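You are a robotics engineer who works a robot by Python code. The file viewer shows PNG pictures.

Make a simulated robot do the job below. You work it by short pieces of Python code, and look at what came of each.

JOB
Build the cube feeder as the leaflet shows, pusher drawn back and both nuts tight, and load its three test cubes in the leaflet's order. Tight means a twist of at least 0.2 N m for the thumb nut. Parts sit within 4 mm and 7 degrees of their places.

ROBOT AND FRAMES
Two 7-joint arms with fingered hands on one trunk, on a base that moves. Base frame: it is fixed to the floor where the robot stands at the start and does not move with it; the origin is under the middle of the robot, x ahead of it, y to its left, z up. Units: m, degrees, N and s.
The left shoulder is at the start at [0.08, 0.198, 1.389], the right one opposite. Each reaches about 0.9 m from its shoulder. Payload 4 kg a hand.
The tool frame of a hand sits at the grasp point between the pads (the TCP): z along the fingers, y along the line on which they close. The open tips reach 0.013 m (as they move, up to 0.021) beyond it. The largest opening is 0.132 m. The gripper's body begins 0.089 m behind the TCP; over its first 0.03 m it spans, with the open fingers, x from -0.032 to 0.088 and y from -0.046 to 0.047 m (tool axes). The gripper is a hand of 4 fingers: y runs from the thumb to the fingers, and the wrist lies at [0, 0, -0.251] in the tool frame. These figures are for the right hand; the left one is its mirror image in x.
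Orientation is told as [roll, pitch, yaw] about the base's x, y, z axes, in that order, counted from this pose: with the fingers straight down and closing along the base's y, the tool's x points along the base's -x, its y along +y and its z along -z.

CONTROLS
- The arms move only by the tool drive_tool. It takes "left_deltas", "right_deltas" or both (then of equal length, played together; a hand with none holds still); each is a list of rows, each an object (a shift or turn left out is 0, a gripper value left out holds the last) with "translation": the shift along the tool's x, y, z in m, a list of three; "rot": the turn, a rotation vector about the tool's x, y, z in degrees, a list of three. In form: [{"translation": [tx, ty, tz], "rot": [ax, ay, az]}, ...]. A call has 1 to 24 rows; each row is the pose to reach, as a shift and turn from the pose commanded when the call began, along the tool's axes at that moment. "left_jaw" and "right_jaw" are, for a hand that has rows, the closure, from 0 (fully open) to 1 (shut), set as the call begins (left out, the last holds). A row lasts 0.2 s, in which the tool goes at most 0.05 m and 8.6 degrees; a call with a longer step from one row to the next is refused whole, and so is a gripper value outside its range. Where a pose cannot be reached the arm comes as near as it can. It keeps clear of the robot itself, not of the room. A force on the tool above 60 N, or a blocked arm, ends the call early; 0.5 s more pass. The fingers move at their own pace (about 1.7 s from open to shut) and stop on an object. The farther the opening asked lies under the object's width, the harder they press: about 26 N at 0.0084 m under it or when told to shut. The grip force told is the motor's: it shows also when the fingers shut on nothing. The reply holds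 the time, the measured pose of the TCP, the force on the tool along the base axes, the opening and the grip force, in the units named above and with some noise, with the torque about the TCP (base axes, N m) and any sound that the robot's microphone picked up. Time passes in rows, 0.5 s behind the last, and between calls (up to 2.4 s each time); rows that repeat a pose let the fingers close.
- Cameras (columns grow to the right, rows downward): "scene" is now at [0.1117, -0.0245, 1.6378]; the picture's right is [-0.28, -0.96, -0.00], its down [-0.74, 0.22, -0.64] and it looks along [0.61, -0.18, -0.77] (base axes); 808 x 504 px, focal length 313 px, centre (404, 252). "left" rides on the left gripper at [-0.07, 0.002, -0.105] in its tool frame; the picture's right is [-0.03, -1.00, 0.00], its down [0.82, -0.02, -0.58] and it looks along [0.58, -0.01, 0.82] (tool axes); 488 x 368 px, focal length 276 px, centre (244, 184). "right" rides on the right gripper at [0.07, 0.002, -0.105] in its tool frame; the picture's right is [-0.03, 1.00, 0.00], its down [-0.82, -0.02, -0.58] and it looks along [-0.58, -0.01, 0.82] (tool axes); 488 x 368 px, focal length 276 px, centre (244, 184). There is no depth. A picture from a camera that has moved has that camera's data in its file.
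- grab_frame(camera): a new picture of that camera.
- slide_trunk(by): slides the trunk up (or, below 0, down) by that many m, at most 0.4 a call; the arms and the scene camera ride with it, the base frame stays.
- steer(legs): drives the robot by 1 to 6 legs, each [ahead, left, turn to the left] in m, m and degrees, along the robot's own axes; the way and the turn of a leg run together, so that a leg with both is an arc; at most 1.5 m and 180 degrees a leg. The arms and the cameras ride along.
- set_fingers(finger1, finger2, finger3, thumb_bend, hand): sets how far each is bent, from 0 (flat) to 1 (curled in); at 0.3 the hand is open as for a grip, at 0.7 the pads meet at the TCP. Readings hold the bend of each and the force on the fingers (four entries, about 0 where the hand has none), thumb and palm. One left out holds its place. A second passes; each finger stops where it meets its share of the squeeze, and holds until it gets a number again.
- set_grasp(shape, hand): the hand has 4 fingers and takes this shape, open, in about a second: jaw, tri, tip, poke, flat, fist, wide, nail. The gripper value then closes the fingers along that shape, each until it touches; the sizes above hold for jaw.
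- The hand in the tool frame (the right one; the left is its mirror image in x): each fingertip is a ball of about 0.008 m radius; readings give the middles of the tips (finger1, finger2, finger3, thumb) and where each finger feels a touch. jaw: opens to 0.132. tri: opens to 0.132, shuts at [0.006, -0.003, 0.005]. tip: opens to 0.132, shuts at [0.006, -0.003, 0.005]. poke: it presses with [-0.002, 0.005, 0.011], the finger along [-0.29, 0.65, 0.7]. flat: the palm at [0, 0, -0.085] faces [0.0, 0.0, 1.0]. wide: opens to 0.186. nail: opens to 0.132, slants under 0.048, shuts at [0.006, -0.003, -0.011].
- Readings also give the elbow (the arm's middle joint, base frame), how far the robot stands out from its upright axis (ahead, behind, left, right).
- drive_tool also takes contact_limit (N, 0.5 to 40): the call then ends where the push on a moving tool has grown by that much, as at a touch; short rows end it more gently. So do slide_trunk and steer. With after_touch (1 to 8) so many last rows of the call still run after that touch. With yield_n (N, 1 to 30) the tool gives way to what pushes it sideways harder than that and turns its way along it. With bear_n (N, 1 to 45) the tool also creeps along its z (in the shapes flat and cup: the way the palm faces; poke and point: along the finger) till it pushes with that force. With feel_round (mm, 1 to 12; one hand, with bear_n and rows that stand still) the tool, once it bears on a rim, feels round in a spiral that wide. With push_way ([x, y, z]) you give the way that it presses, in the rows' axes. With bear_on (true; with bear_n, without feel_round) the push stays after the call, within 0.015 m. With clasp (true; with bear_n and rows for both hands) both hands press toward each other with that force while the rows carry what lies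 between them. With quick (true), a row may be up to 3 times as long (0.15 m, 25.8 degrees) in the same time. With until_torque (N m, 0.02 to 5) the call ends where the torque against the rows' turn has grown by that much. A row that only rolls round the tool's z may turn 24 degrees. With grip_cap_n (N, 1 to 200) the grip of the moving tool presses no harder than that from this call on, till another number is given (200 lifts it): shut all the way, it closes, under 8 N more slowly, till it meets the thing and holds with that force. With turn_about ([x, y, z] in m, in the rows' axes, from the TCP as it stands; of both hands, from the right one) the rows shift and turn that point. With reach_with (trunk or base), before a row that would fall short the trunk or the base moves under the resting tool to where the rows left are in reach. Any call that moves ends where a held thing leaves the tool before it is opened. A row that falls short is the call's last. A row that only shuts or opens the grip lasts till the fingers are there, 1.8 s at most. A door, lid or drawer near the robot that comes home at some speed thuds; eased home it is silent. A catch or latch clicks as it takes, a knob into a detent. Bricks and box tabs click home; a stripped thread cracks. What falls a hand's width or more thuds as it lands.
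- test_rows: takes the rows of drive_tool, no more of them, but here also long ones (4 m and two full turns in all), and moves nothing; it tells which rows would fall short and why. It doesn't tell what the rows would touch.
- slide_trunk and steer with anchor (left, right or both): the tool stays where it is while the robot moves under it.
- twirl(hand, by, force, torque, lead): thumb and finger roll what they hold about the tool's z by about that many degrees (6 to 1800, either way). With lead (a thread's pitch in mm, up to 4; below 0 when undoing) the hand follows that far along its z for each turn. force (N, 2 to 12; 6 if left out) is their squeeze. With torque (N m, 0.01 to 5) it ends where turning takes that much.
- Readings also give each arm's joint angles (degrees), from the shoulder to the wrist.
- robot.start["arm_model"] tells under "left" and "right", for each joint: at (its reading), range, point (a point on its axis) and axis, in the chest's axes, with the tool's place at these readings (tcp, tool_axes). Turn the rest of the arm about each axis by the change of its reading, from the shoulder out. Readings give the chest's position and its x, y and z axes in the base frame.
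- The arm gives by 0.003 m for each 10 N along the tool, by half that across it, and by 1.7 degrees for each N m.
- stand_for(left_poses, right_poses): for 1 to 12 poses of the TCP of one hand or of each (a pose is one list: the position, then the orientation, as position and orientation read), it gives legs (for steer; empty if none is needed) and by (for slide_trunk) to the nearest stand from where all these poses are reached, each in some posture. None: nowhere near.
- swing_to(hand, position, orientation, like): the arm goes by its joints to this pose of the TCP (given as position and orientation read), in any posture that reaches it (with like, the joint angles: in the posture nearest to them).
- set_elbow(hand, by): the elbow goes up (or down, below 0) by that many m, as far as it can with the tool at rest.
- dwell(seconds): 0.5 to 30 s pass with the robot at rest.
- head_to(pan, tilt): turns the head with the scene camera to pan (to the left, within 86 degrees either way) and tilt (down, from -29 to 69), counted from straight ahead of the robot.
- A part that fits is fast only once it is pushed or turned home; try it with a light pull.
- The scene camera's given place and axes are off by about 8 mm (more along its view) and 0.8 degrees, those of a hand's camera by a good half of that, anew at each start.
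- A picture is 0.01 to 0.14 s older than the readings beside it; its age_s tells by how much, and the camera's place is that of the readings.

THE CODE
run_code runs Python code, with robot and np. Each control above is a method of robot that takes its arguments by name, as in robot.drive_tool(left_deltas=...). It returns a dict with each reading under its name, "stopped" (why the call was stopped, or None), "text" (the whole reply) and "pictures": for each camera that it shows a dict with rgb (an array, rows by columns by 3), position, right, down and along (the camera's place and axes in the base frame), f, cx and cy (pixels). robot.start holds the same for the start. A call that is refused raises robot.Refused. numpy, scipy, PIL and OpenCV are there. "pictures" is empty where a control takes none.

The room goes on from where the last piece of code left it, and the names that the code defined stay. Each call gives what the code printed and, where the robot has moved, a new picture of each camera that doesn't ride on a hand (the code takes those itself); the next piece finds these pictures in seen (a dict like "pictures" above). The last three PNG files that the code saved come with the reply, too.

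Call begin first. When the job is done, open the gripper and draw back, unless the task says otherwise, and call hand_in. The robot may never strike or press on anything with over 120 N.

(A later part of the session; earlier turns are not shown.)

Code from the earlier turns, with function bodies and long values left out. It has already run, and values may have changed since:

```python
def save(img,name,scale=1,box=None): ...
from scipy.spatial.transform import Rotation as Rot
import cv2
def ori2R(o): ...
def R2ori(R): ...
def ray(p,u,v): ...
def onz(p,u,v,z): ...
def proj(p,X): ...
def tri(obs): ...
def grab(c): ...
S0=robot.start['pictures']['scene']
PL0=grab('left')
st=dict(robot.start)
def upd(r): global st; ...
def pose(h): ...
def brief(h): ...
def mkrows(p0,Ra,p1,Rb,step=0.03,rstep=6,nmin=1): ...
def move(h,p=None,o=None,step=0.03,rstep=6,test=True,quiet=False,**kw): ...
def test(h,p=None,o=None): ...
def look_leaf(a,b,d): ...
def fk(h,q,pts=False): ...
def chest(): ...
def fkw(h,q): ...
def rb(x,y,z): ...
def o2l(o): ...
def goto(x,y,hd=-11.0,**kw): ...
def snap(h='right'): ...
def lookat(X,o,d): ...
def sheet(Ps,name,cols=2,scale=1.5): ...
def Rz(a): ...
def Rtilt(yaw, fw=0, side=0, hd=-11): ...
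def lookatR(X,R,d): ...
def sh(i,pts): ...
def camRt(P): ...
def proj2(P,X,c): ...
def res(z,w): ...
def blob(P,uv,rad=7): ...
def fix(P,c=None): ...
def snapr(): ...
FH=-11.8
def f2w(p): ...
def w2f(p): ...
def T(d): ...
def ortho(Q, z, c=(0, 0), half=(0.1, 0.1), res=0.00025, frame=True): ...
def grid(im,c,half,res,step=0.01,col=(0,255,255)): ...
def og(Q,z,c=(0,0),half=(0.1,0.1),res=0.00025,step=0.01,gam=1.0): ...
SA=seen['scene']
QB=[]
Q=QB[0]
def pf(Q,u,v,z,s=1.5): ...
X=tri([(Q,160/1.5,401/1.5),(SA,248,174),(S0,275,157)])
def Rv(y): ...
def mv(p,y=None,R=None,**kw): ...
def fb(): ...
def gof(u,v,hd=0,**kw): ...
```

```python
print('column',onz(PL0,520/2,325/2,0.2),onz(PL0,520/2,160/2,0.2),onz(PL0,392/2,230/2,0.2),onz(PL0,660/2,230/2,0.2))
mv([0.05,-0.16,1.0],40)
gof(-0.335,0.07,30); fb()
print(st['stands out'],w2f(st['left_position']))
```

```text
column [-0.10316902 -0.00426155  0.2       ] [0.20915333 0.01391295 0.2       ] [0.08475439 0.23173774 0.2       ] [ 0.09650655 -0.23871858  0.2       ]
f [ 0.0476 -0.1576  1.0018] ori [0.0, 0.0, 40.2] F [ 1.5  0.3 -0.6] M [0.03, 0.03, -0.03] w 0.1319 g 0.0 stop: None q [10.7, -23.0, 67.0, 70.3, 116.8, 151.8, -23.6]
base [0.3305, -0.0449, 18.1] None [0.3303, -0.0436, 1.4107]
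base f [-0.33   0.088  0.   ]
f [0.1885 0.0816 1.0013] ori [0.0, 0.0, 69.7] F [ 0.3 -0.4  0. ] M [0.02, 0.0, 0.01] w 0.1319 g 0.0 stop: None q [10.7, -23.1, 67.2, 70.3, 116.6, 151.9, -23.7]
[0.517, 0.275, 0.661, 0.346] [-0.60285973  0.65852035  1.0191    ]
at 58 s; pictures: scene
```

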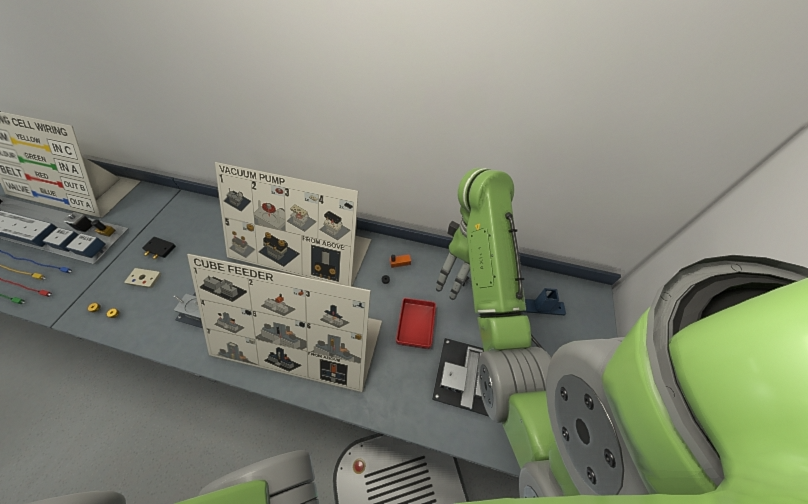

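```python
r=upd(robot.slide_trunk(by=-0.08)); print(r['stopped'],st['chest position']); fb()
def tst(p,y=None,R=None):
    if R is None and y is not None: R=Rv(y)
    p0,Ra=pose('right'); rows=mkrows(p0,Ra,f2w(p),Ra if R is None else R,0.05,8)
    if len(rows)>24: rows=[rows[int(i)] for i in np.linspace(0,len(rows)-1,24)]
    t=robot.test_rows(right_deltas=rows)['text'].split('\n')[0]
    ok='every row' in t
    if not ok: print(t)
    return ok
def view(X,R,d):
    p=w2f(lookatR(f2w(X),R,d)); print('view from',np.round(p,3))
    if not tst(p,R=R): return None
    mv(p,R=R); return snapr()
QP=[]
for y in (90,45,10):
    Q=view([0.265,0.265,0.81],Rv(y),0.25)
    if Q: QP.append(Q)
sheet(QP,'a.png')
```

```text
None [0.3325, -0.0426, 1.3335]
f [0.1883 0.0811 0.9228] ori [0.0, 0.1, 69.7] F [ 0.6 -0.1 -0.2] M [0.03, 0.0, -0.02] w 0.1319 g 0.1 stop: None q [10.7, -22.8, 66.3, 70.8, 116.8, 151.7, -23.6]
view from [0.265 0.19  0.91 ]
f [0.2631 0.1903 0.9103] ori [-0.1, 0.1, 89.9] F [0.7 0.  0.5] M [0.0, 0.01, 0.02] w 0.1319 g 0.1 stop: None q [1.4, 7.7, 47.6, 52.9, 127.1, 138.5, -24.2]
view from [0.212 0.212 0.91 ]
f [0.2114 0.212  0.9107] ori [0.1, -0.3, 44.8] F [ 0.1  0.6 -0.3] M [-0.03, 0.0, -0.01] w 0.1319 g 0.0 stop: None q [-4.1, 1.8, 44.8, 66.4, 120.3, 147.7, 19.3]
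view from [0.191 0.252 0.91 ]
f [0.1914 0.2524 0.9091] ori [-0.5, 0.2, 9.9] F [ 0.1 -0.6 -0.3] M [-0.01, -0.03, 0.0] w 0.1319 g 0.0 stop: None q [-10.0, 7.7, 35.9, 70.4, 115.9, 152.2, 56.2]
at 67 s; pictures: scene, a.png
```

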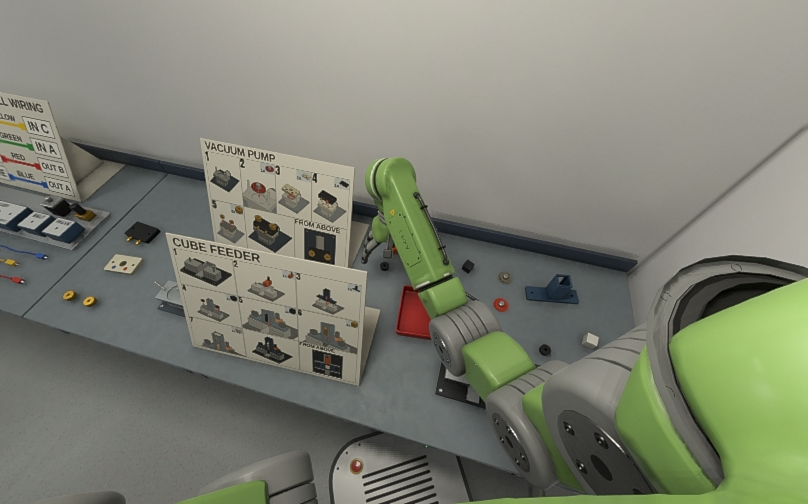

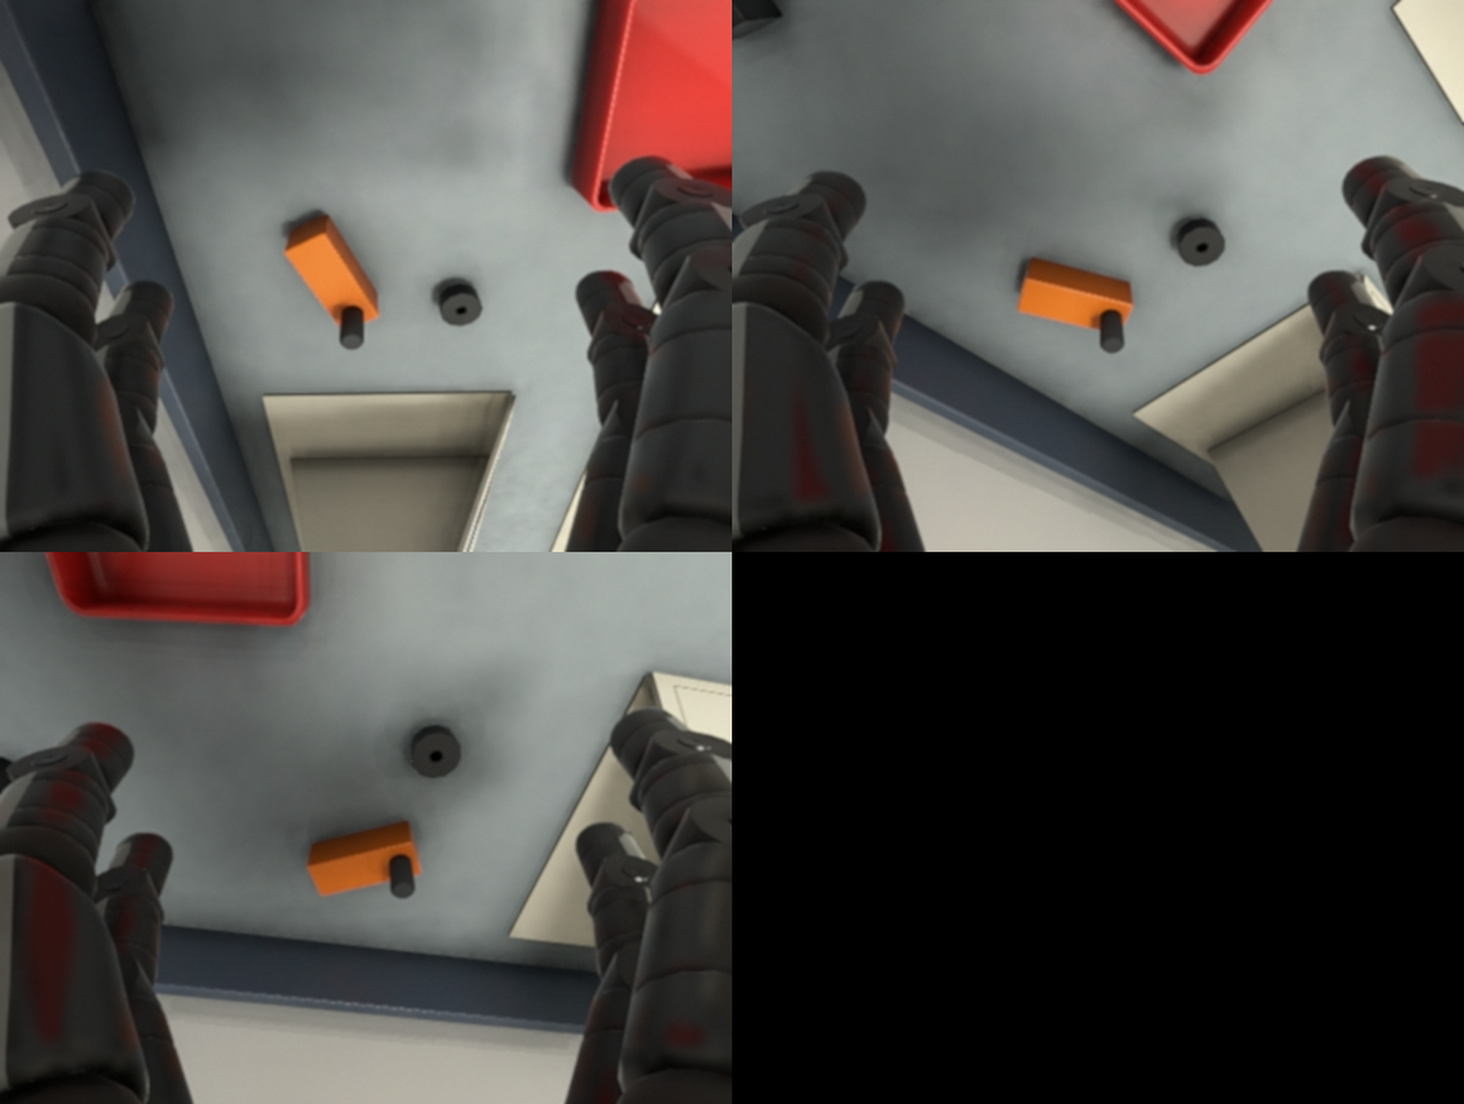

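```python
def TT(Qs,d,s=1.5,cols=2):
    ob=[]
    for i,p in d.items():
        ob.append((Qs[i],(p[0]/s-(i%cols)*488),(p[1]/s-(i//cols)*368)))
    X,e=tri(ob); return np.round(w2f(X),4),float(np.round(np.abs(e).max(),1))
print('nut1 hole',TT(QP,{0:(461,310),1:(1202,247),2:(436,756)}))
print('knob top',TT(QP,{0:(352,340),1:(1112,343),2:(403,888)}))
print('corner a',TT(QP,{0:(285,252),1:(1019,311),2:(321,895)}))
print('corner b',TT(QP,{0:(324,235),1:(1028,277),2:(308,866)}))
print('corner c',TT(QP,{0:(378,316),1:(1133,303),2:(411,842)}))
print('L2 rear',TT(QP,{0:(263,396),1:(1133,414),2:(510,936)}))
c=(0.255,0.27);hf=(0.07,0.06)
save(np.hstack([og(Q,0.822,c,hf,gam=0.7) for Q in QP]),'a.png')
```

```text
nut1 hole (array([0.2106, 0.2877, 0.8162]), 0.3)
knob top (array([0.2757, 0.2821, 0.8461]), 0.5)
corner a (array([0.3096, 0.2393, 0.8245]), 0.5)
corner b (array([0.2882, 0.2294, 0.8232]), 1.1)
corner c (array([0.2609, 0.2852, 0.823 ]), 0.8)
L2 rear (array([0.3491, 0.3811, 0.8038]), 0.1)
at 67 s; pictures: a.png
```

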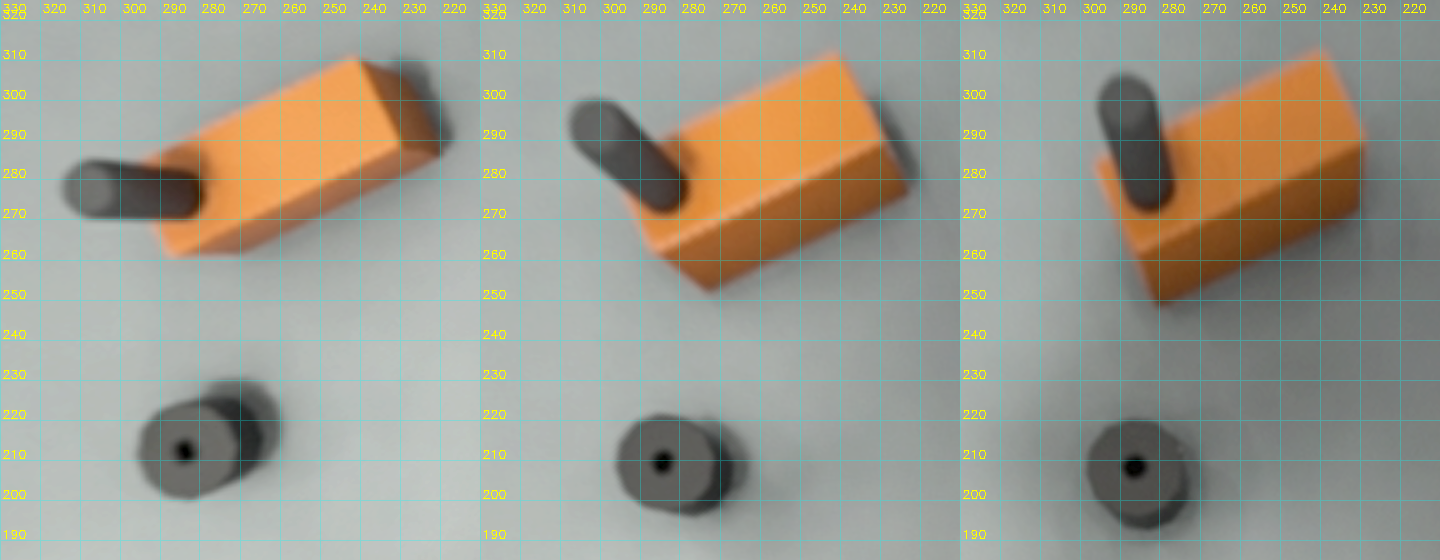

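```python
NUT1=np.array([0.2106,0.2877,0.8162])
mv([0.22,0.18,0.93],60)
Z={'translation':[0,0,0],'rot':[0,0,0]}
def jaw(v,n=1,**kw):
    r=upd(robot.drive_tool(right_deltas=[Z]*n,right_jaw=float(v),**kw)); return r
def tips(): return np.array(st['right_fingertips'])
ims=[]
for shp in ('jaw','tri','tip'):
    upd(robot.set_grasp(shape=shp,hand='right'))
    for v in (0,0.6,0.8,1.0):
        jaw(v); print(shp,v,st['right_width'],st['right_bend'],(tips()*1000).round(1).tolist())
        if v==0.8: ims.append(grab('right'))
sheet(ims,'a.png')
```

```text
f [0.219  0.1799 0.9299] ori [0.2, 0.0, 60.2] F [ 0.6  0.7 -0.1] M [-0.03, 0.01, 0.0] w 0.1319 g 0.0 stop: None q [0.1, -3.2, 55.5, 61.6, 117.7, 150.9, -2.7]
jaw 0 0.1319 [0.3, 0.3, 0.3, 0.3] [[18.4, 73.8, 5.2], [-18.5, 74.6, 5.0], [-18.2, -73.6, 4.9], [18.8, -73.7, 4.9]]
jaw 0.6 0.0524 [0.54, 0.54, 0.54, 0.54] [[18.1, 34.2, 4.6], [-17.3, 34.0, 5.4], [-17.6, -34.0, 5.0], [18.5, -34.6, 4.5]]
jaw 0.8 0.0249 [0.63, 0.63, 0.63, 0.62] [[17.4, 19.8, 5.1], [-18.8, 19.6, 5.0], [-17.7, -20.1, 5.1], [17.8, -20.6, 4.8]]
jaw 1.0 0.0001 [0.71, 0.71, 0.72, 0.7] [[18.2, 3.7, 5.4], [-17.9, 6.8, 4.7], [-18.0, -4.1, 4.8], [17.7, -5.2, 5.1]]
tri 0 0.1315 [0.3, 0.3, 0.3, 0.3] [[17.6, 73.8, 4.9], [-17.8, 74.0, 5.0], [-17.3, -74.2, 4.9], [17.5, -74.2, 6.1]]
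tri 0.6 0.0527 [0.54, 0.54, 0.54, 0.54] [[17.4, 34.2, 5.6], [-18.0, 33.8, 5.3], [-17.7, -34.7, 5.1], [17.3, -34.2, 4.7]]
tri 0.8 0.0255 [0.65, 0.65, 0.64, 0.62] [[18.3, 18.5, 3.8], [-18.4, 17.3, 3.9], [-17.7, -18.3, 4.0], [17.5, -18.7, 4.6]]
tri 1.0 0.0 [0.71, 0.71, 0.71, 0.7] [[17.6, 7.0, 4.5], [-17.6, 5.7, 4.5], [-18.1, -5.4, 5.1], [17.7, -3.8, 4.9]]
tip 0 0.131 [0.3, 0.3, 0.3, 0.31] [[17.5, 73.4, 5.7], [-18.5, 73.6, 5.1], [-18.3, -73.3, 4.8], [18.1, -74.5, 5.3]]
tip 0.6 0.0531 [0.55, 0.55, 0.55, 0.54] [[17.7, 33.6, 5.5], [-17.8, 34.1, 4.8], [-17.9, -33.4, 4.1], [18.2, -35.1, 5.3]]
tip 0.8 0.0247 [0.64, 0.64, 0.64, 0.62] [[18.3, 18.8, 5.2], [-18.1, 17.7, 4.5], [-18.0, -18.8, 4.3], [18.1, -20.7, 4.6]]
tip 1.0 0.0 [0.7, 0.7, 0.7, 0.7] [[17.5, 7.7, 6.1], [-17.4, 7.6, 5.5], [-18.4, -5.8, 5.7], [18.6, -5.1, 5.8]]
at 87 s; pictures: scene, a.png
```

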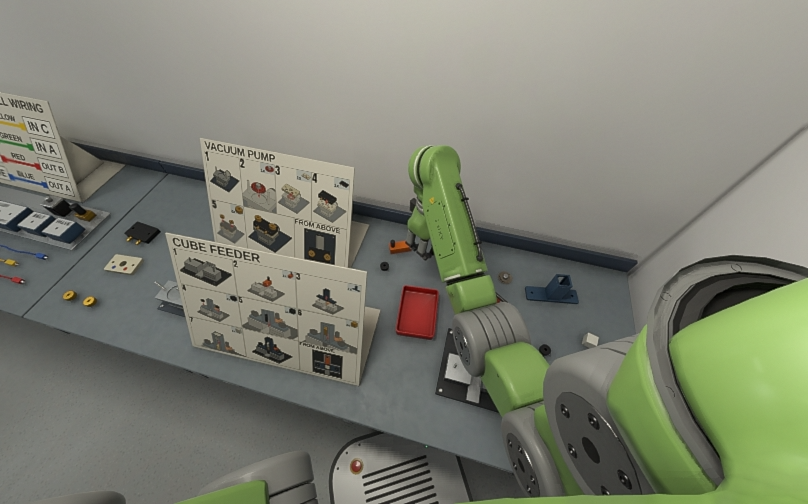

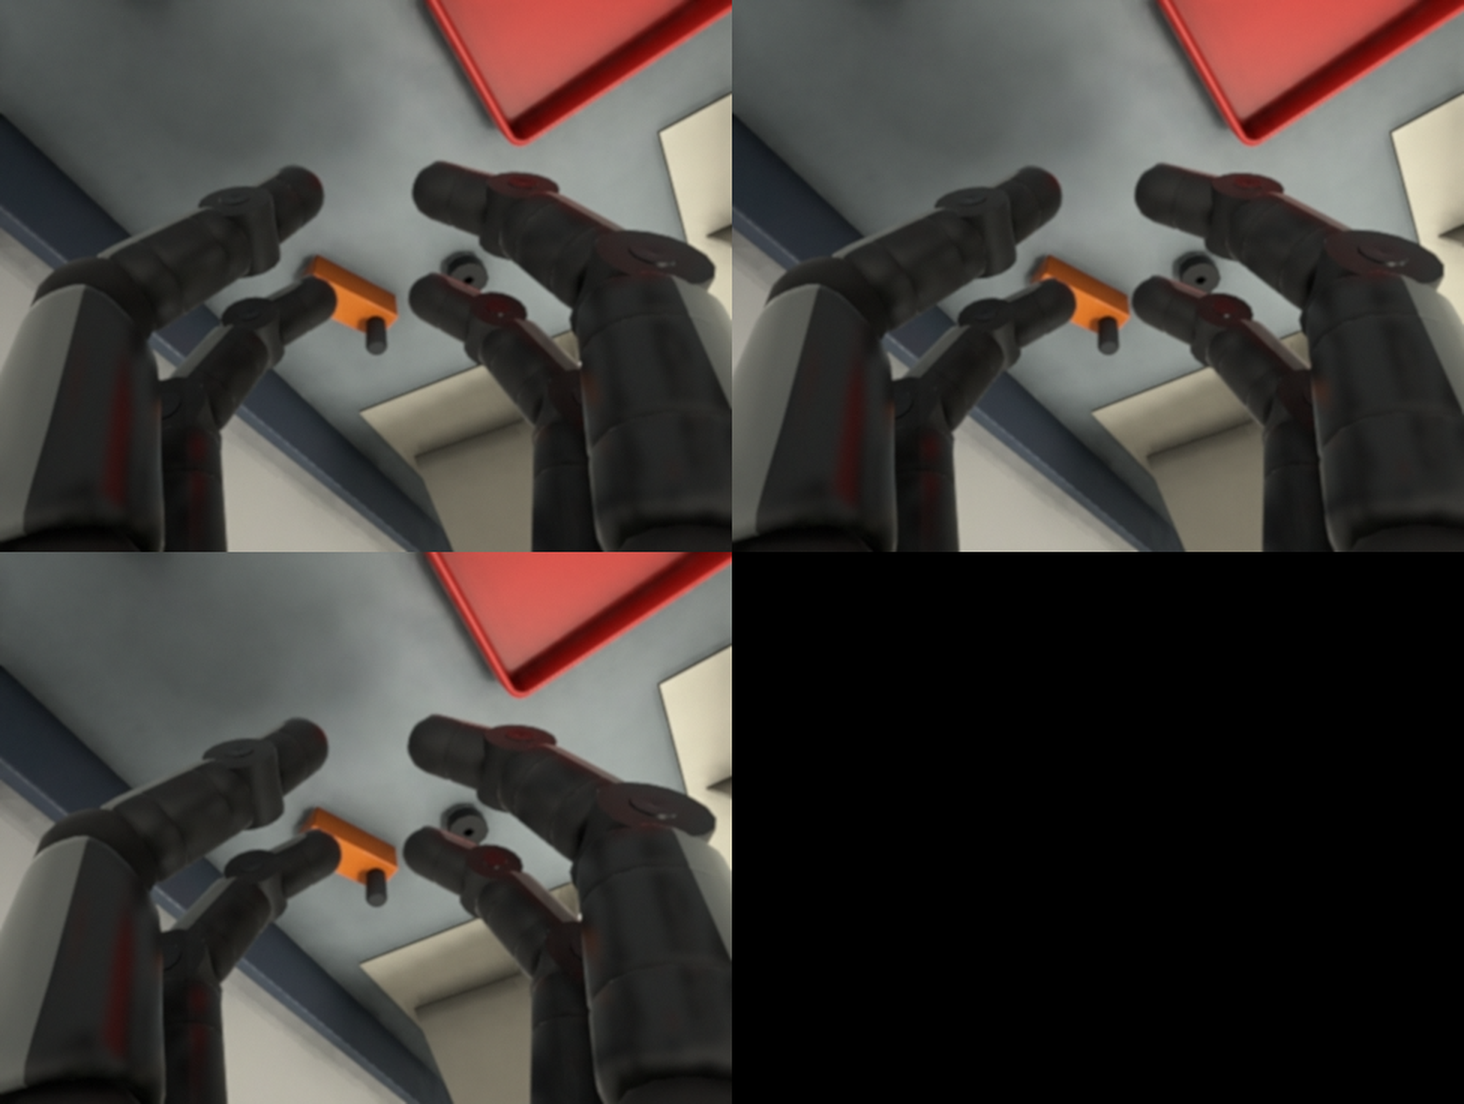

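```python
upd(robot.set_grasp(shape='jaw',hand='right'))
jaw(0.6)
PC=np.array([0.2853,0.2622]); PY=116.0
dP=np.array([np.cos(np.radians(PY)),np.sin(np.radians(PY))])
G=PC+0.008*dP
if tst([*G,0.90],PY):
    mv([*G,0.90],PY)
    mv([*G,0.865],PY)
Q=snapr(); QP.append(Q)
save(np.hstack([cv2.resize(Q['rgb'],None,fx=1.5,fy=1.5,interpolation=cv2.INTER_CUBIC)[:552],og(Q,0.8235,(0.28,0.26),(0.069,0.06))[:552]]),'a.png')
```

```text
f [0.2821 0.2691 0.9004] ori [-0.3, -0.2, 116.1] F [0.2 1.7 0.6] M [0.03, 0.01, 0.01] w 0.0536 g 0.0 stop: None q [-5.0, 23.8, 36.4, 41.4, 135.5, 126.2, -35.7]
f [0.2814 0.2693 0.8654] ori [0.2, -0.2, 116.1] F [-0.2  0.3 -0.1] M [0.06, -0.01, 0.03] w 0.0536 g 0.0 stop: None q [-4.9, 25.6, 30.3, 40.7, 139.8, 119.3, -31.7]
at 95 s; pictures: scene, a.png
```

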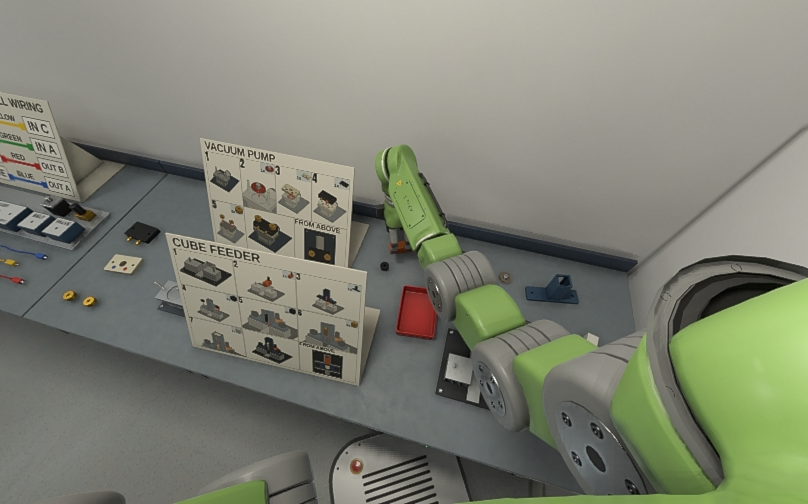

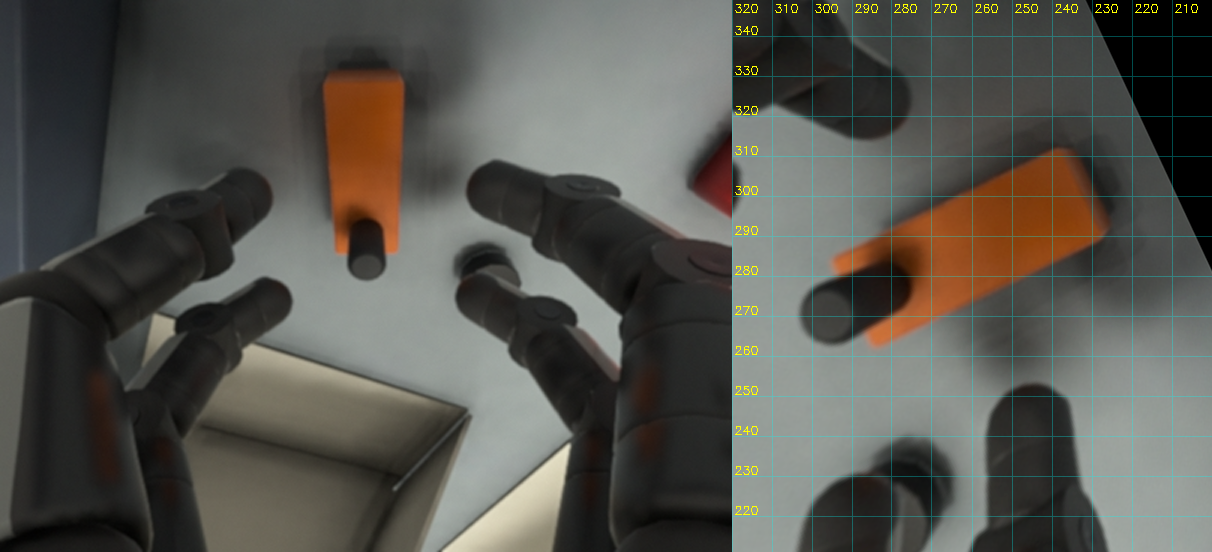

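```python
G=PC+np.array([0.001,-0.0005])+0.008*dP
mv([*G,0.83],PY)
r=mv([*G,0.808],PY,step=0.002,contact_limit=3)
print(r['text'])
```

```text
f [0.2828 0.269  0.8297] ori [0.0, 0.4, 115.6] F [-0.2 -0.4 -0.1] M [0.0, 0.0, 0.02] w 0.0536 g 0.0 stop: None q [-5.0, 28.2, 24.1, 39.2, 143.3, 111.4, -26.8]
f [0.2834 0.2679 0.8149] ori [-0.1, 0.1, 116.1] F [ 0.2 -1.7  1.1] M [0.01, 0.09, 0.01] w 0.0536 g 0.0 stop: stopped in row 11 (right hand): the force on the tool changed by as much as was asked; the commanded pose now lies on the row's line, as far along as the tool got q [-4.7, 29.1, 21.6, 38.4, 145.5, 108.0, -25.9]
clock: 98.8
left_position: [0.1823, 0.5693, 0.9388]
left_orientation: [0.1, -25.0, 108.4]
left_contact_force: [-0.5, 0.4, -0.9]
left_moment: [-0.03, -0.03, -0.02]
left_width: 0.1317
left_grip_force: 0.1
left_shape: jaw
left_bend: [0.3, 0.3, 0.3, 0.3]
left_finger forces: [0.1, 0.0, 0.1, 0.0, 0.0, 0.0]
left_fingertips: [[-0.0179, 0.0742, 0.0049], [0.018, 0.0738, 0.0045], [0.0182, -0.0741, 0.0053], [-0.0175, -0.0738, 0.0043]]
left_joint angles: [95.6, -31.8, 65.8, 81.1, 37.8, -109.8, 120.5]
left_elbow: [0.3321, 0.201, 1.0725]
right_position: [0.9673, 0.0059, 0.8149]
right_orientation: [-0.1, 0.1, 104.3]
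right_contact_force: [-0.1, -1.7, 1.1]
right_moment: [0.01, 0.09, 0.01]
right_width: 0.0536
right_grip_force: 0.0
right_shape: jaw
right_bend: [0.54, 0.54, 0.54, 0.53]
right_finger forces: [0.5, 0.8, 0.0, 0.0, 0.1, 0.1]
right_fingertips: [[0.0178, 0.0342, 0.0056], [-0.0179, 0.0348, 0.0062], [-0.0182, -0.0337, 0.0059], [0.0181, -0.034, 0.005]]
right_touch: [[0.0182, 0.0348, 0.0147], [-0.0178, 0.0341, 0.0151], -, -]
right_joint angles: [-4.7, 29.1, 21.6, 38.4, 145.5, 108.0, -25.9]
right_elbow: [0.6868, -0.1136, 1.1107]
right joints allow a turn about the tool's z of: [200.0, -150.0]
trunk travel left (down, up): [-0.743, 0.097]
robot x, y, heading: [0.3305, -0.0449, 18.1]
stands out: [0.689, 0.275, 0.661, 0.275]
chest position: [0.3335, -0.042, 1.3332]
chest axes: [[0.9499, 0.3127, -0.0017], [-0.3127, 0.9499, -0.0007], [0.0014, 0.0012, 1.0]]
head pan, tilt: [-15.1, 54.9]
stopped in row 11 (right hand): the force on the tool changed by as much as was asked; the commanded pose now lies on the row's line, as far along as the tool got
at 99 s; pictures: scene
```

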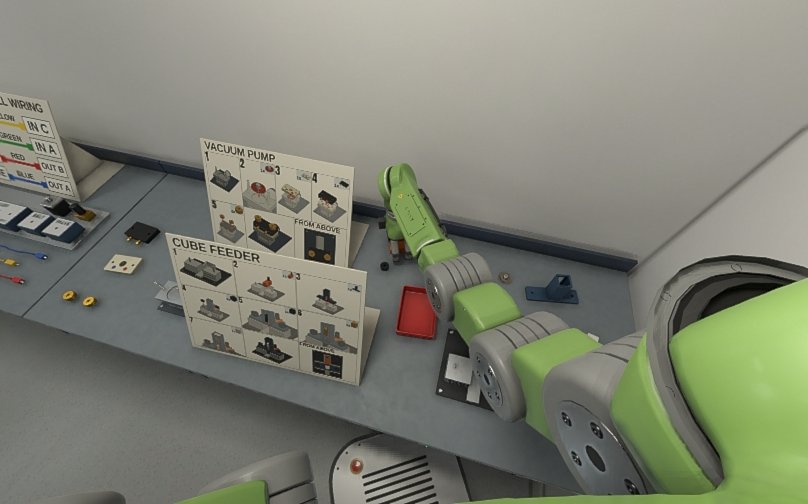

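```python
def meas(n=4):
    ps=[];Rs=[];F=[];M=[]
    for i in range(n):
        upd(robot.dwell(seconds=0.5)); p,R=pose('right'); ps.append(p);Rs.append(R);F.append(st['right_contact_force']);M.append(st['right_moment'])
    p=np.mean(ps,0);R=Rot.from_matrix(np.array(Rs)).mean().as_matrix()
    st['right_position']=np.round(p,5).tolist(); st['right_orientation']=np.round(R2ori(R),2).tolist(); st['right_contact_force']=np.round(np.mean(F,0),2).tolist(); st['right_moment']=np.round(np.mean(M,0),3).tolist()
    return p,R
def fine(p,y=None,R=None,its=2,tol=0.0004):
    if R is None: R=Rv(y)
    for i in range(its+1):
        pm,Rm=meas()
        e=np.linalg.norm(f2w(p)-pm); ea=np.degrees(Rot.from_matrix(Rm.T@R).magnitude())
        if (e<tol and ea<0.25) or i==its: break
        move('right',f2w(p),R,step=0.01,rstep=3,quiet=True)
    fb()
def hand(): print('w',st['right_width'],'g',st['right_grip_force'],'ff',st['right_finger forces'],'tips',(tips()*1000).round(1).tolist(),'touch',st.get('right_touch'))
def up(dz,step=0.01,**kw):
    n=int(np.ceil(abs(dz)/step)); _,R=pose('right'); d=R.T@np.array([0,0,dz])
    r=upd(robot.drive_tool(right_deltas=[{'translation':(d*(i+1)/n).tolist(),'rot':[0,0,0]} for i in range(n)],**kw)); fb(); return r
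up(0.008)
fine([*G,0.8232],PY)
jaw(0.75); r=jaw(1.0,grip_cap_n=14); hand(); fb()
Qg=snapr()
up(0.03,0.008); hand()
up(0.05,0.02); hand()
Q=snapr(); sheet([Qg,Q],'a.png')
```

```text
f [0.2828 0.269  0.8221] ori [-0.2, 0.1, 116.1] F [ 0.3 -0.8  0.4] M [-0.01, 0.0, 0.01] w 0.0538 g 0.1 stop: None q [-4.8, 28.3, 23.0, 39.1, 144.6, 109.7, -26.6]
f [0.283  0.2686 0.8226] ori [-0.08, 0.1, 116.2] F [-0.2  0.2 -0. ] M [-0.01, -0.002, -0.012] w 0.0538 g 0.1 stop: None q [-4.8, 28.2, 23.3, 39.2, 144.3, 110.2, -26.9]
w 0.0211 g 14.0 ff [11.7, 12.4, 12.2, 0.0, 11.9, 0.0] tips [[18.3, 19.1, 5.9], [-18.0, 17.6, 5.3], [-18.0, -17.2, 5.3], [17.8, -16.5, 5.3]] touch [[0.0181, 0.0139, 0.0052], [-0.0186, 0.013, 0.0049], [-0.0183, -0.0117, 0.0046], [0.0175, -0.0118, 0.0046]]
f [0.2829 0.2684 0.8228] ori [0.0, 0.1, 116.2] F [ 0.3 -0.1 -0.4] M [0.0, -0.03, 0.01] w 0.0211 g 14.0 stop: None q [-4.8, 28.1, 23.4, 39.3, 144.2, 110.3, -26.9]
f [0.2831 0.2677 0.855 ] ori [-0.1, 0.1, 116.2] F [ 0.5  0.  -0.6] M [0.01, 0.0, 0.0] w 0.0211 g 14.4 stop: None q [-4.9, 26.0, 28.4, 40.9, 140.8, 116.9, -30.4]
w 0.0211 g 14.4 ff [11.6, 12.6, 12.3, 0.0, 11.8, 0.1] tips [[18.3, 19.1, 5.9], [-18.0, 17.6, 5.3], [-18.0, -17.2, 5.3], [17.8, -16.5, 5.3]] touch [[0.0186, 0.0144, 0.0049], [-0.018, 0.0129, 0.0049], [-0.0186, -0.011, 0.0053], [0.0174, -0.0121, 0.005]]
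f [0.2849 0.2683 0.8875] ori [-0.1, 0.1, 116.2] F [ 0.7  0.1 -0.2] M [0.02, -0.01, -0.01] w 0.0048 g 0.1 stop: stopped in row 3 (right hand): the held thing left the tool; the commanded pose is now the measured one q [-4.8, 24.8, 33.6, 41.6, 136.6, 124.1, -34.6]
w 0.0048 g 0.1 ff [0.0, 0.1, 0.1, 0.0, 0.1, 0.0] tips [[18.2, 9.5, 4.9], [-18.3, 9.7, 4.7], [-17.5, -8.2, 4.9], [18.9, -10.1, 4.9]] touch [[0.0186, 0.0144, 0.0049], [-0.018, 0.0129, 0.0049], [-0.0186, -0.011, 0.0053], [0.0174, -0.0121, 0.005]]
at 112 s; pictures: scene, a.png
```

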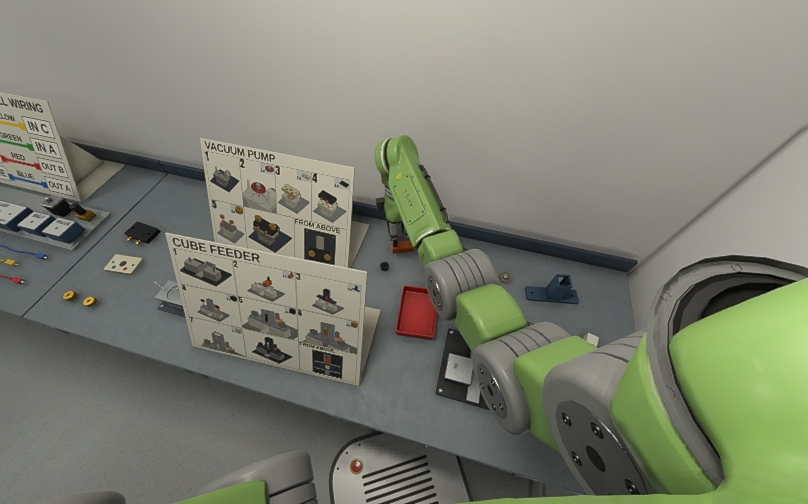

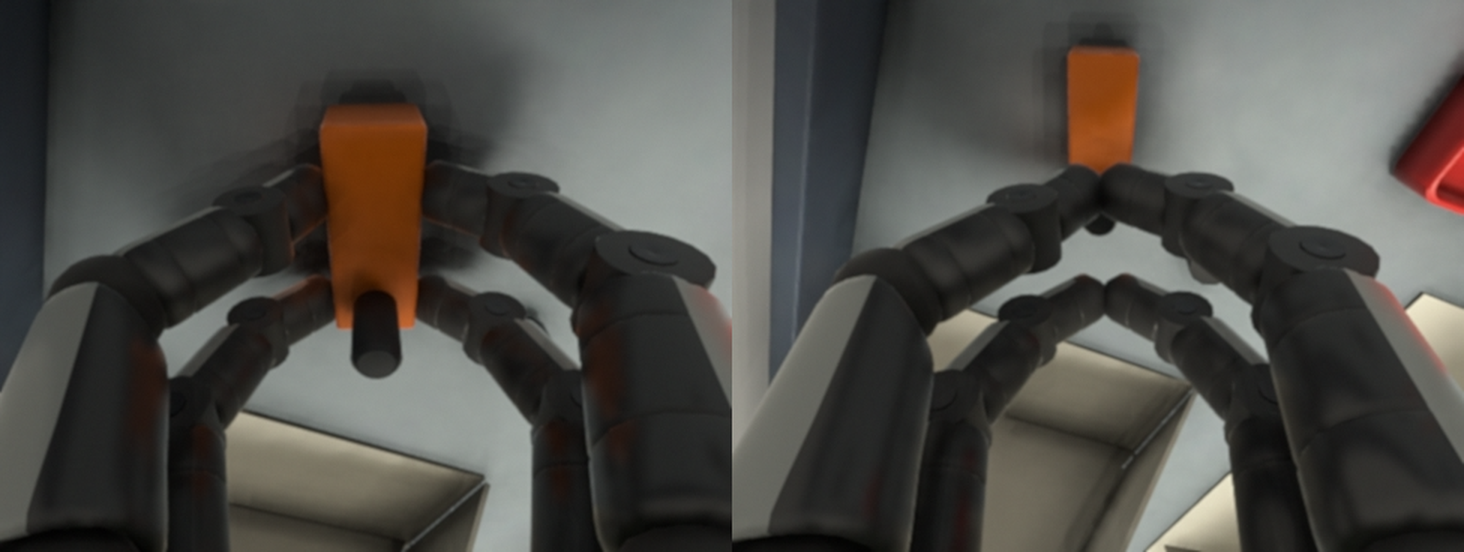

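```python
def tool_ray(Q,u,v):
    o,d=ray(Q,u,v); return Q['R'].T@(o-Q['tcp']),Q['R'].T@d
def on_tz(Q,u,v,z):
    o,d=tool_ray(Q,u,v); return o+d*(z-o[2])/d[2]
for z in (-0.002,0.0,0.002,0.004):
    print(z,[np.round(on_tz(Qg,u/1.5,v/1.5,z)*1000,1)[:2].tolist() for u,v in [(320,125),(427,125),(337,327),(414,327)]])
for z in (0.0228,):
    print(z,[np.round(on_tz(Qg,u/1.5,v/1.5,z)*1000,1)[:2].tolist() for u,v in [(330,105),(418,105)]])
jaw(0.55)
Q1=snapr()
mv([*(G-0.03*dP),0.89],70); Q2=snapr()
save(Qg['rgb'],'b.png',5,(130,50,370,270))
c=(0.28,0.26);hf=(0.05,0.06)
save(np.hstack([og(Q,0.822,c,hf,gam=0.7) for Q in (Q1,Q2)]),'a.png',1.5)
```

```text
-0.002 [[39.3, -10.4], [38.8, 14.2], [-23.3, -10.4], [-23.8, 14.1]]
0.0 [[38.8, -10.6], [38.2, 14.5], [-25.1, -10.6], [-25.6, 14.4]]
0.002 [[38.2, -10.9], [37.7, 14.8], [-26.9, -10.8], [-27.4, 14.6]]
0.004 [[37.7, -11.1], [37.1, 15.1], [-28.7, -11.0], [-29.3, 14.9]]
0.0228 [[38.0, -10.0], [37.4, 14.8]]
f [0.2976 0.2411 0.8911] ori [-0.3, -0.1, 69.7] F [-0.5 -0.  -0.3] M [0.01, 0.0, -0.03] w 0.0593 g 0.0 stop: None q [-1.8, 24.9, 29.7, 47.8, 134.3, 127.7, 6.5]
at 116 s; pictures: scene, b.png, a.png
```

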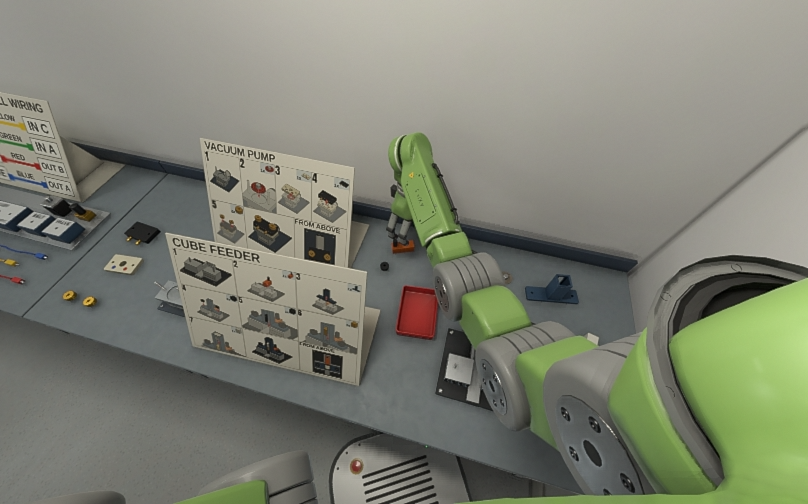

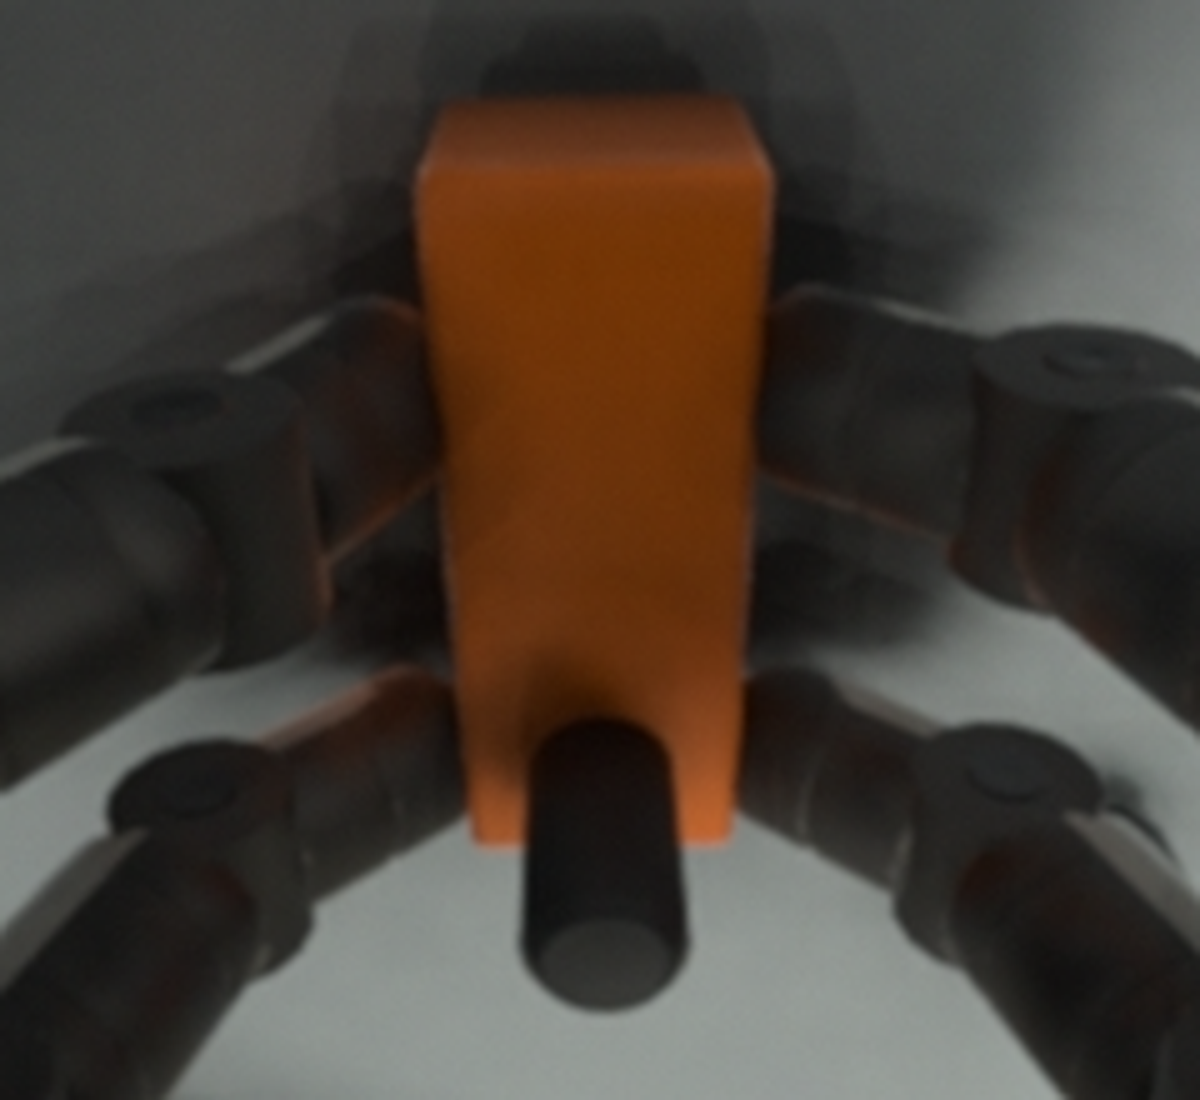

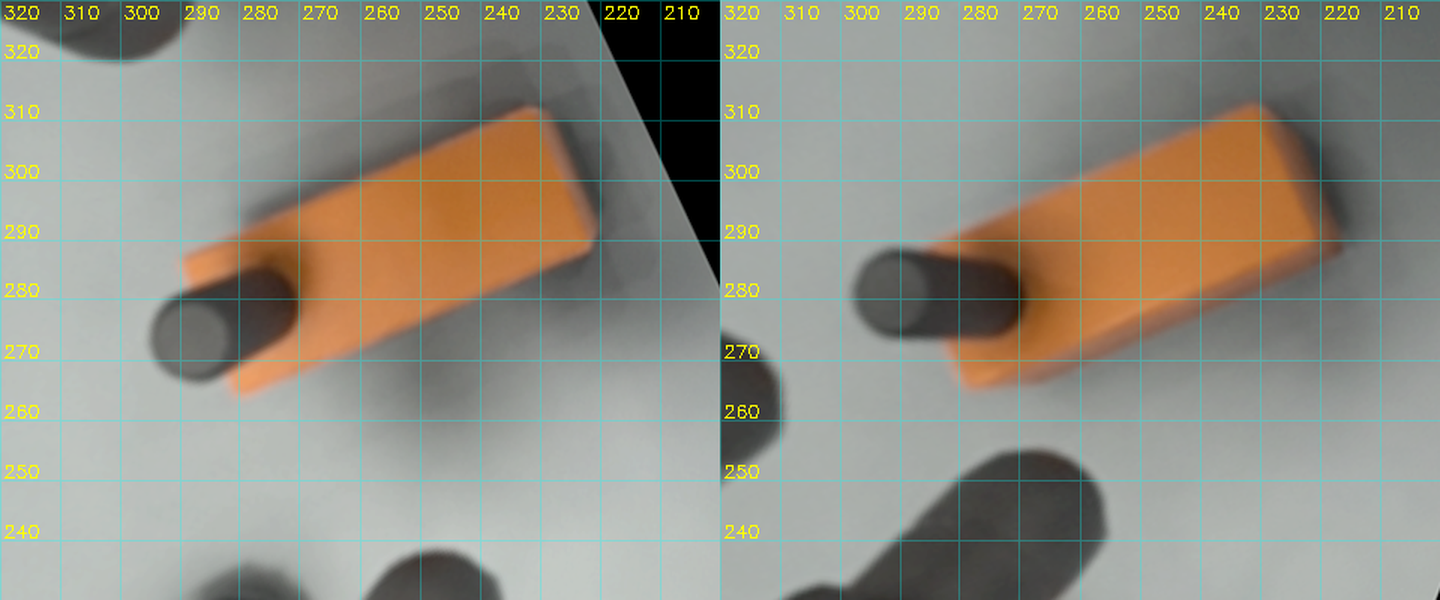

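```python
cs=np.array([[0.3127,0.2305],[0.2895,0.2212],[0.2645,0.2797],[0.2875,0.2895]])
PC=cs.mean(0); d=(cs[2]+cs[3]-cs[0]-cs[1]); PY=np.degrees(np.arctan2(d[1],d[0])); dP=d/np.linalg.norm(d); print(PC,PY,np.linalg.norm(d)/2)
G=PC+0.007*dP
mv([*G,0.87],PY); jaw(0.65); mv([*G,0.825],PY,step=0.015)
fine([*G,0.8185],PY)
jaw(0.75); r=jaw(1.0,grip_cap_n=7); hand(); fb()
Qg=snapr()
up(0.004,0.004); hand()
Qa=snapr(); upd(robot.dwell(seconds=15)); hand(); fb(); Qb=snapr()
save(np.hstack([q['rgb'][50:270,150:350] for q in (Qg,Qa,Qb)]),'a.png',2.5)
```

```text
[0.28855  0.255225] 113.13382293516771 0.06388718572609058
f [0.2846 0.2635 0.8704] ori [0.1, -0.1, 113.5] F [-0.   0.7  0.7] M [-0.03, 0.03, -0.03] w 0.0593 g 0.1 stop: None q [-4.2, 25.2, 30.3, 42.6, 138.5, 121.3, -30.8]
f [0.2864 0.2617 0.8252] ori [-0.1, 0.0, 112.9] F [-0.8  0.1  0.5] M [0.01, 0.01, 0.03] w 0.0465 g 0.1 stop: None q [-4.1, 27.9, 22.6, 40.8, 143.8, 111.2, -24.8]
f [0.2861 0.2627 0.8185] ori [-0.1, 0.1, 113.3] F [ 0.3  0.4 -0.2] M [0.0, 0.01, -0.005] w 0.0465 g 0.1 stop: None q [-4.2, 28.5, 21.5, 40.3, 144.5, 109.8, -24.5]
w 0.0201 g 6.5 ff [3.8, 3.8, 4.1, 0.0, 3.5, 0.0] tips [[17.8, 18.7, 5.3], [-18.7, 18.7, 4.8], [-17.6, -18.1, 6.3], [18.0, -17.7, 4.2]] touch [[0.0179, 0.0132, 0.0049], [-0.0181, 0.0138, 0.0051], [-0.0179, -0.0121, 0.0061], [0.0188, -0.0118, 0.0057]]
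f [0.2861 0.2627 0.8184] ori [0.0, 0.1, 113.3] F [ 0.8 -0.7 -0.6] M [-0.01, 0.02, -0.01] w 0.0201 g 6.5 stop: None q [-4.1, 28.5, 21.5, 40.3, 144.5, 109.8, -24.5]
f [0.2864 0.2602 0.8225] ori [0.0, 0.1, 113.3] F [-1.6  0.1 -1.2] M [-0.02, 0.0, 0.02] w 0.0217 g 6.6 stop: None q [-4.1, 28.2, 22.1, 40.5, 144.2, 110.5, -24.9]
w 0.0217 g 6.6 ff [6.6, 6.3, 6.5, 0.1, 6.3, 0.0] tips [[17.8, 18.7, 5.3], [-18.7, 18.7, 4.8], [-17.7, -17.2, 4.3], [18.0, -17.7, 4.2]] touch [[0.0176, 0.0129, 0.0045], [-0.0174, 0.0128, 0.0046], [-0.0179, -0.0122, 0.0048], [0.0179, -0.0124, 0.0046]]
w 0.0209 g 7.0 ff [6.0, 6.5, 6.7, 0.0, 5.7, 0.0] tips [[17.5, 18.1, 4.7], [-18.7, 18.7, 4.8], [-17.7, -17.2, 4.3], [18.0, -17.7, 4.2]] touch [[0.0186, 0.0124, 0.0053], [-0.0175, 0.0128, 0.0048], [-0.0176, -0.0126, 0.0059], [0.0176, -0.0128, 0.0053]]
f [0.2867 0.2604 0.8226] ori [0.0, 0.1, 113.3] F [-0.3  1.1 -0.4] M [0.01, 0.01, 0.01] w 0.0209 g 7.0 stop: None q [-4.1, 28.3, 22.0, 40.5, 144.2, 110.5, -25.0]
at 147 s; pictures: scene, a.png
```

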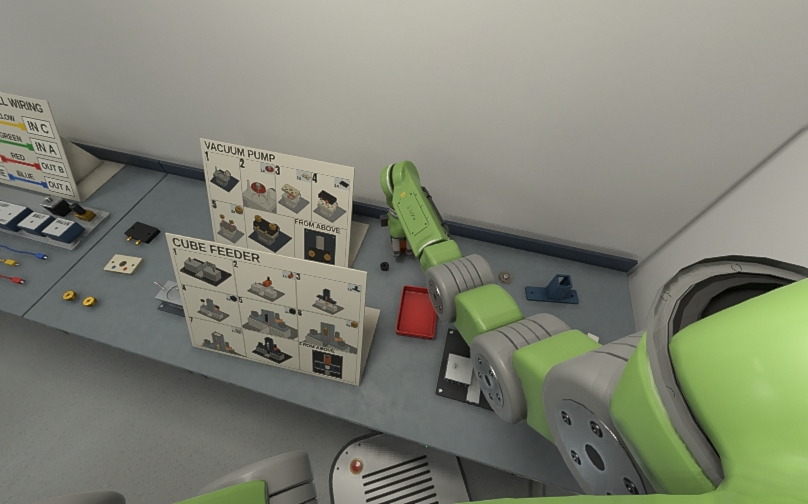

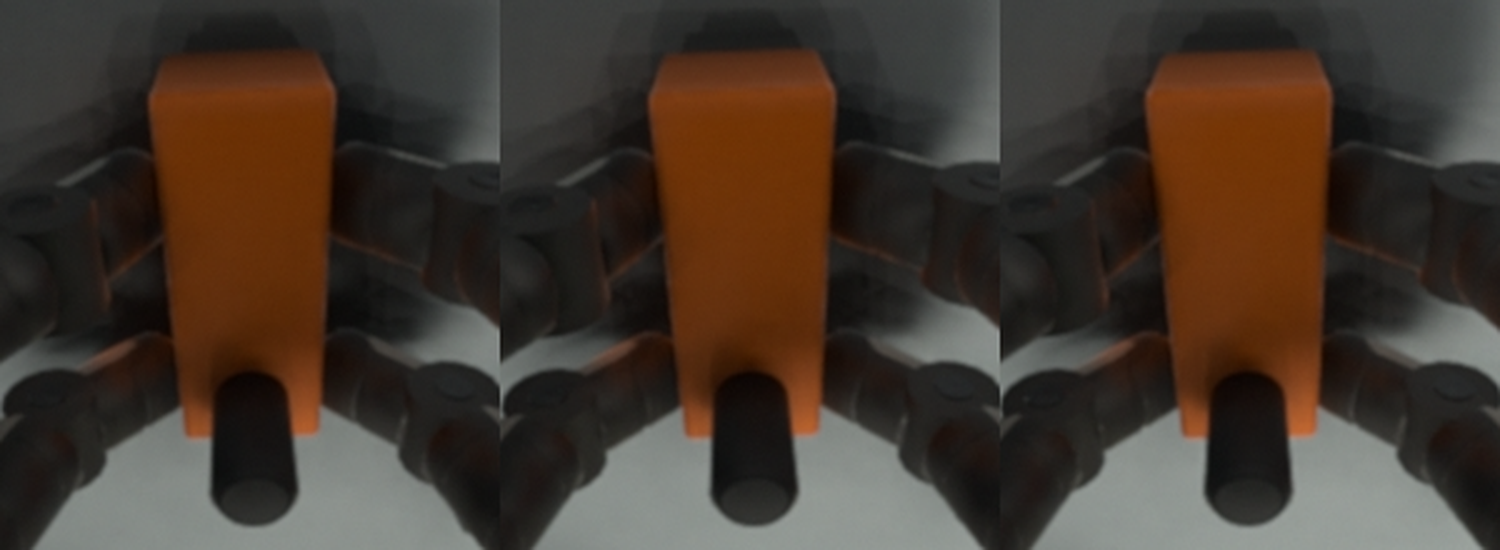

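```python
up(0.04,0.005); hand(); Qa=snapr()
r=mv([0.24,0.14,0.875],80,step=0.012,rstep=4); hand(); Qb=snapr()
save(np.hstack([q['rgb'][50:270,150:350] for q in (Qg,Qa,Qb)]),'a.png',2.5)
```

```text
f [0.287  0.2616 0.8627] ori [0.2, 0.0, 113.0] F [-0.1  1.1 -0.8] M [0.0, 0.02, -0.01] w 0.021 g 6.6 stop: None q [-4.0, 26.1, 28.6, 42.2, 139.3, 119.7, -29.7]
w 0.021 g 6.6 ff [6.2, 6.1, 6.4, 0.0, 6.0, 0.0] tips [[17.5, 18.1, 4.7], [-18.7, 18.7, 4.8], [-17.7, -17.2, 4.3], [18.0, -17.7, 4.2]] touch [[0.0179, 0.0135, 0.0051], [-0.0178, 0.0133, 0.0053], [-0.0187, -0.0117, 0.0045], [0.0176, -0.013, 0.0054]]
f [0.2392 0.1394 0.8744] ori [0.5, -0.3, 80.0] F [-0.5  0.5 -0.3] M [-0.01, -0.03, 0.01] w 0.0211 g 6.9 stop: None q [6.1, -1.7, 45.6, 63.7, 128.3, 137.6, -18.1]
w 0.0211 g 6.9 ff [6.6, 5.9, 6.2, 0.0, 6.1, 0.1] tips [[17.5, 18.1, 4.7], [-18.7, 18.7, 4.8], [-17.7, -17.2, 4.3], [18.0, -17.7, 4.2]] touch [[0.0179, 0.0134, 0.0049], [-0.0182, 0.0132, 0.0049], [-0.0183, -0.0118, 0.0054], [0.0182, -0.0127, 0.0061]]
at 152 s; pictures: scene, a.png
```

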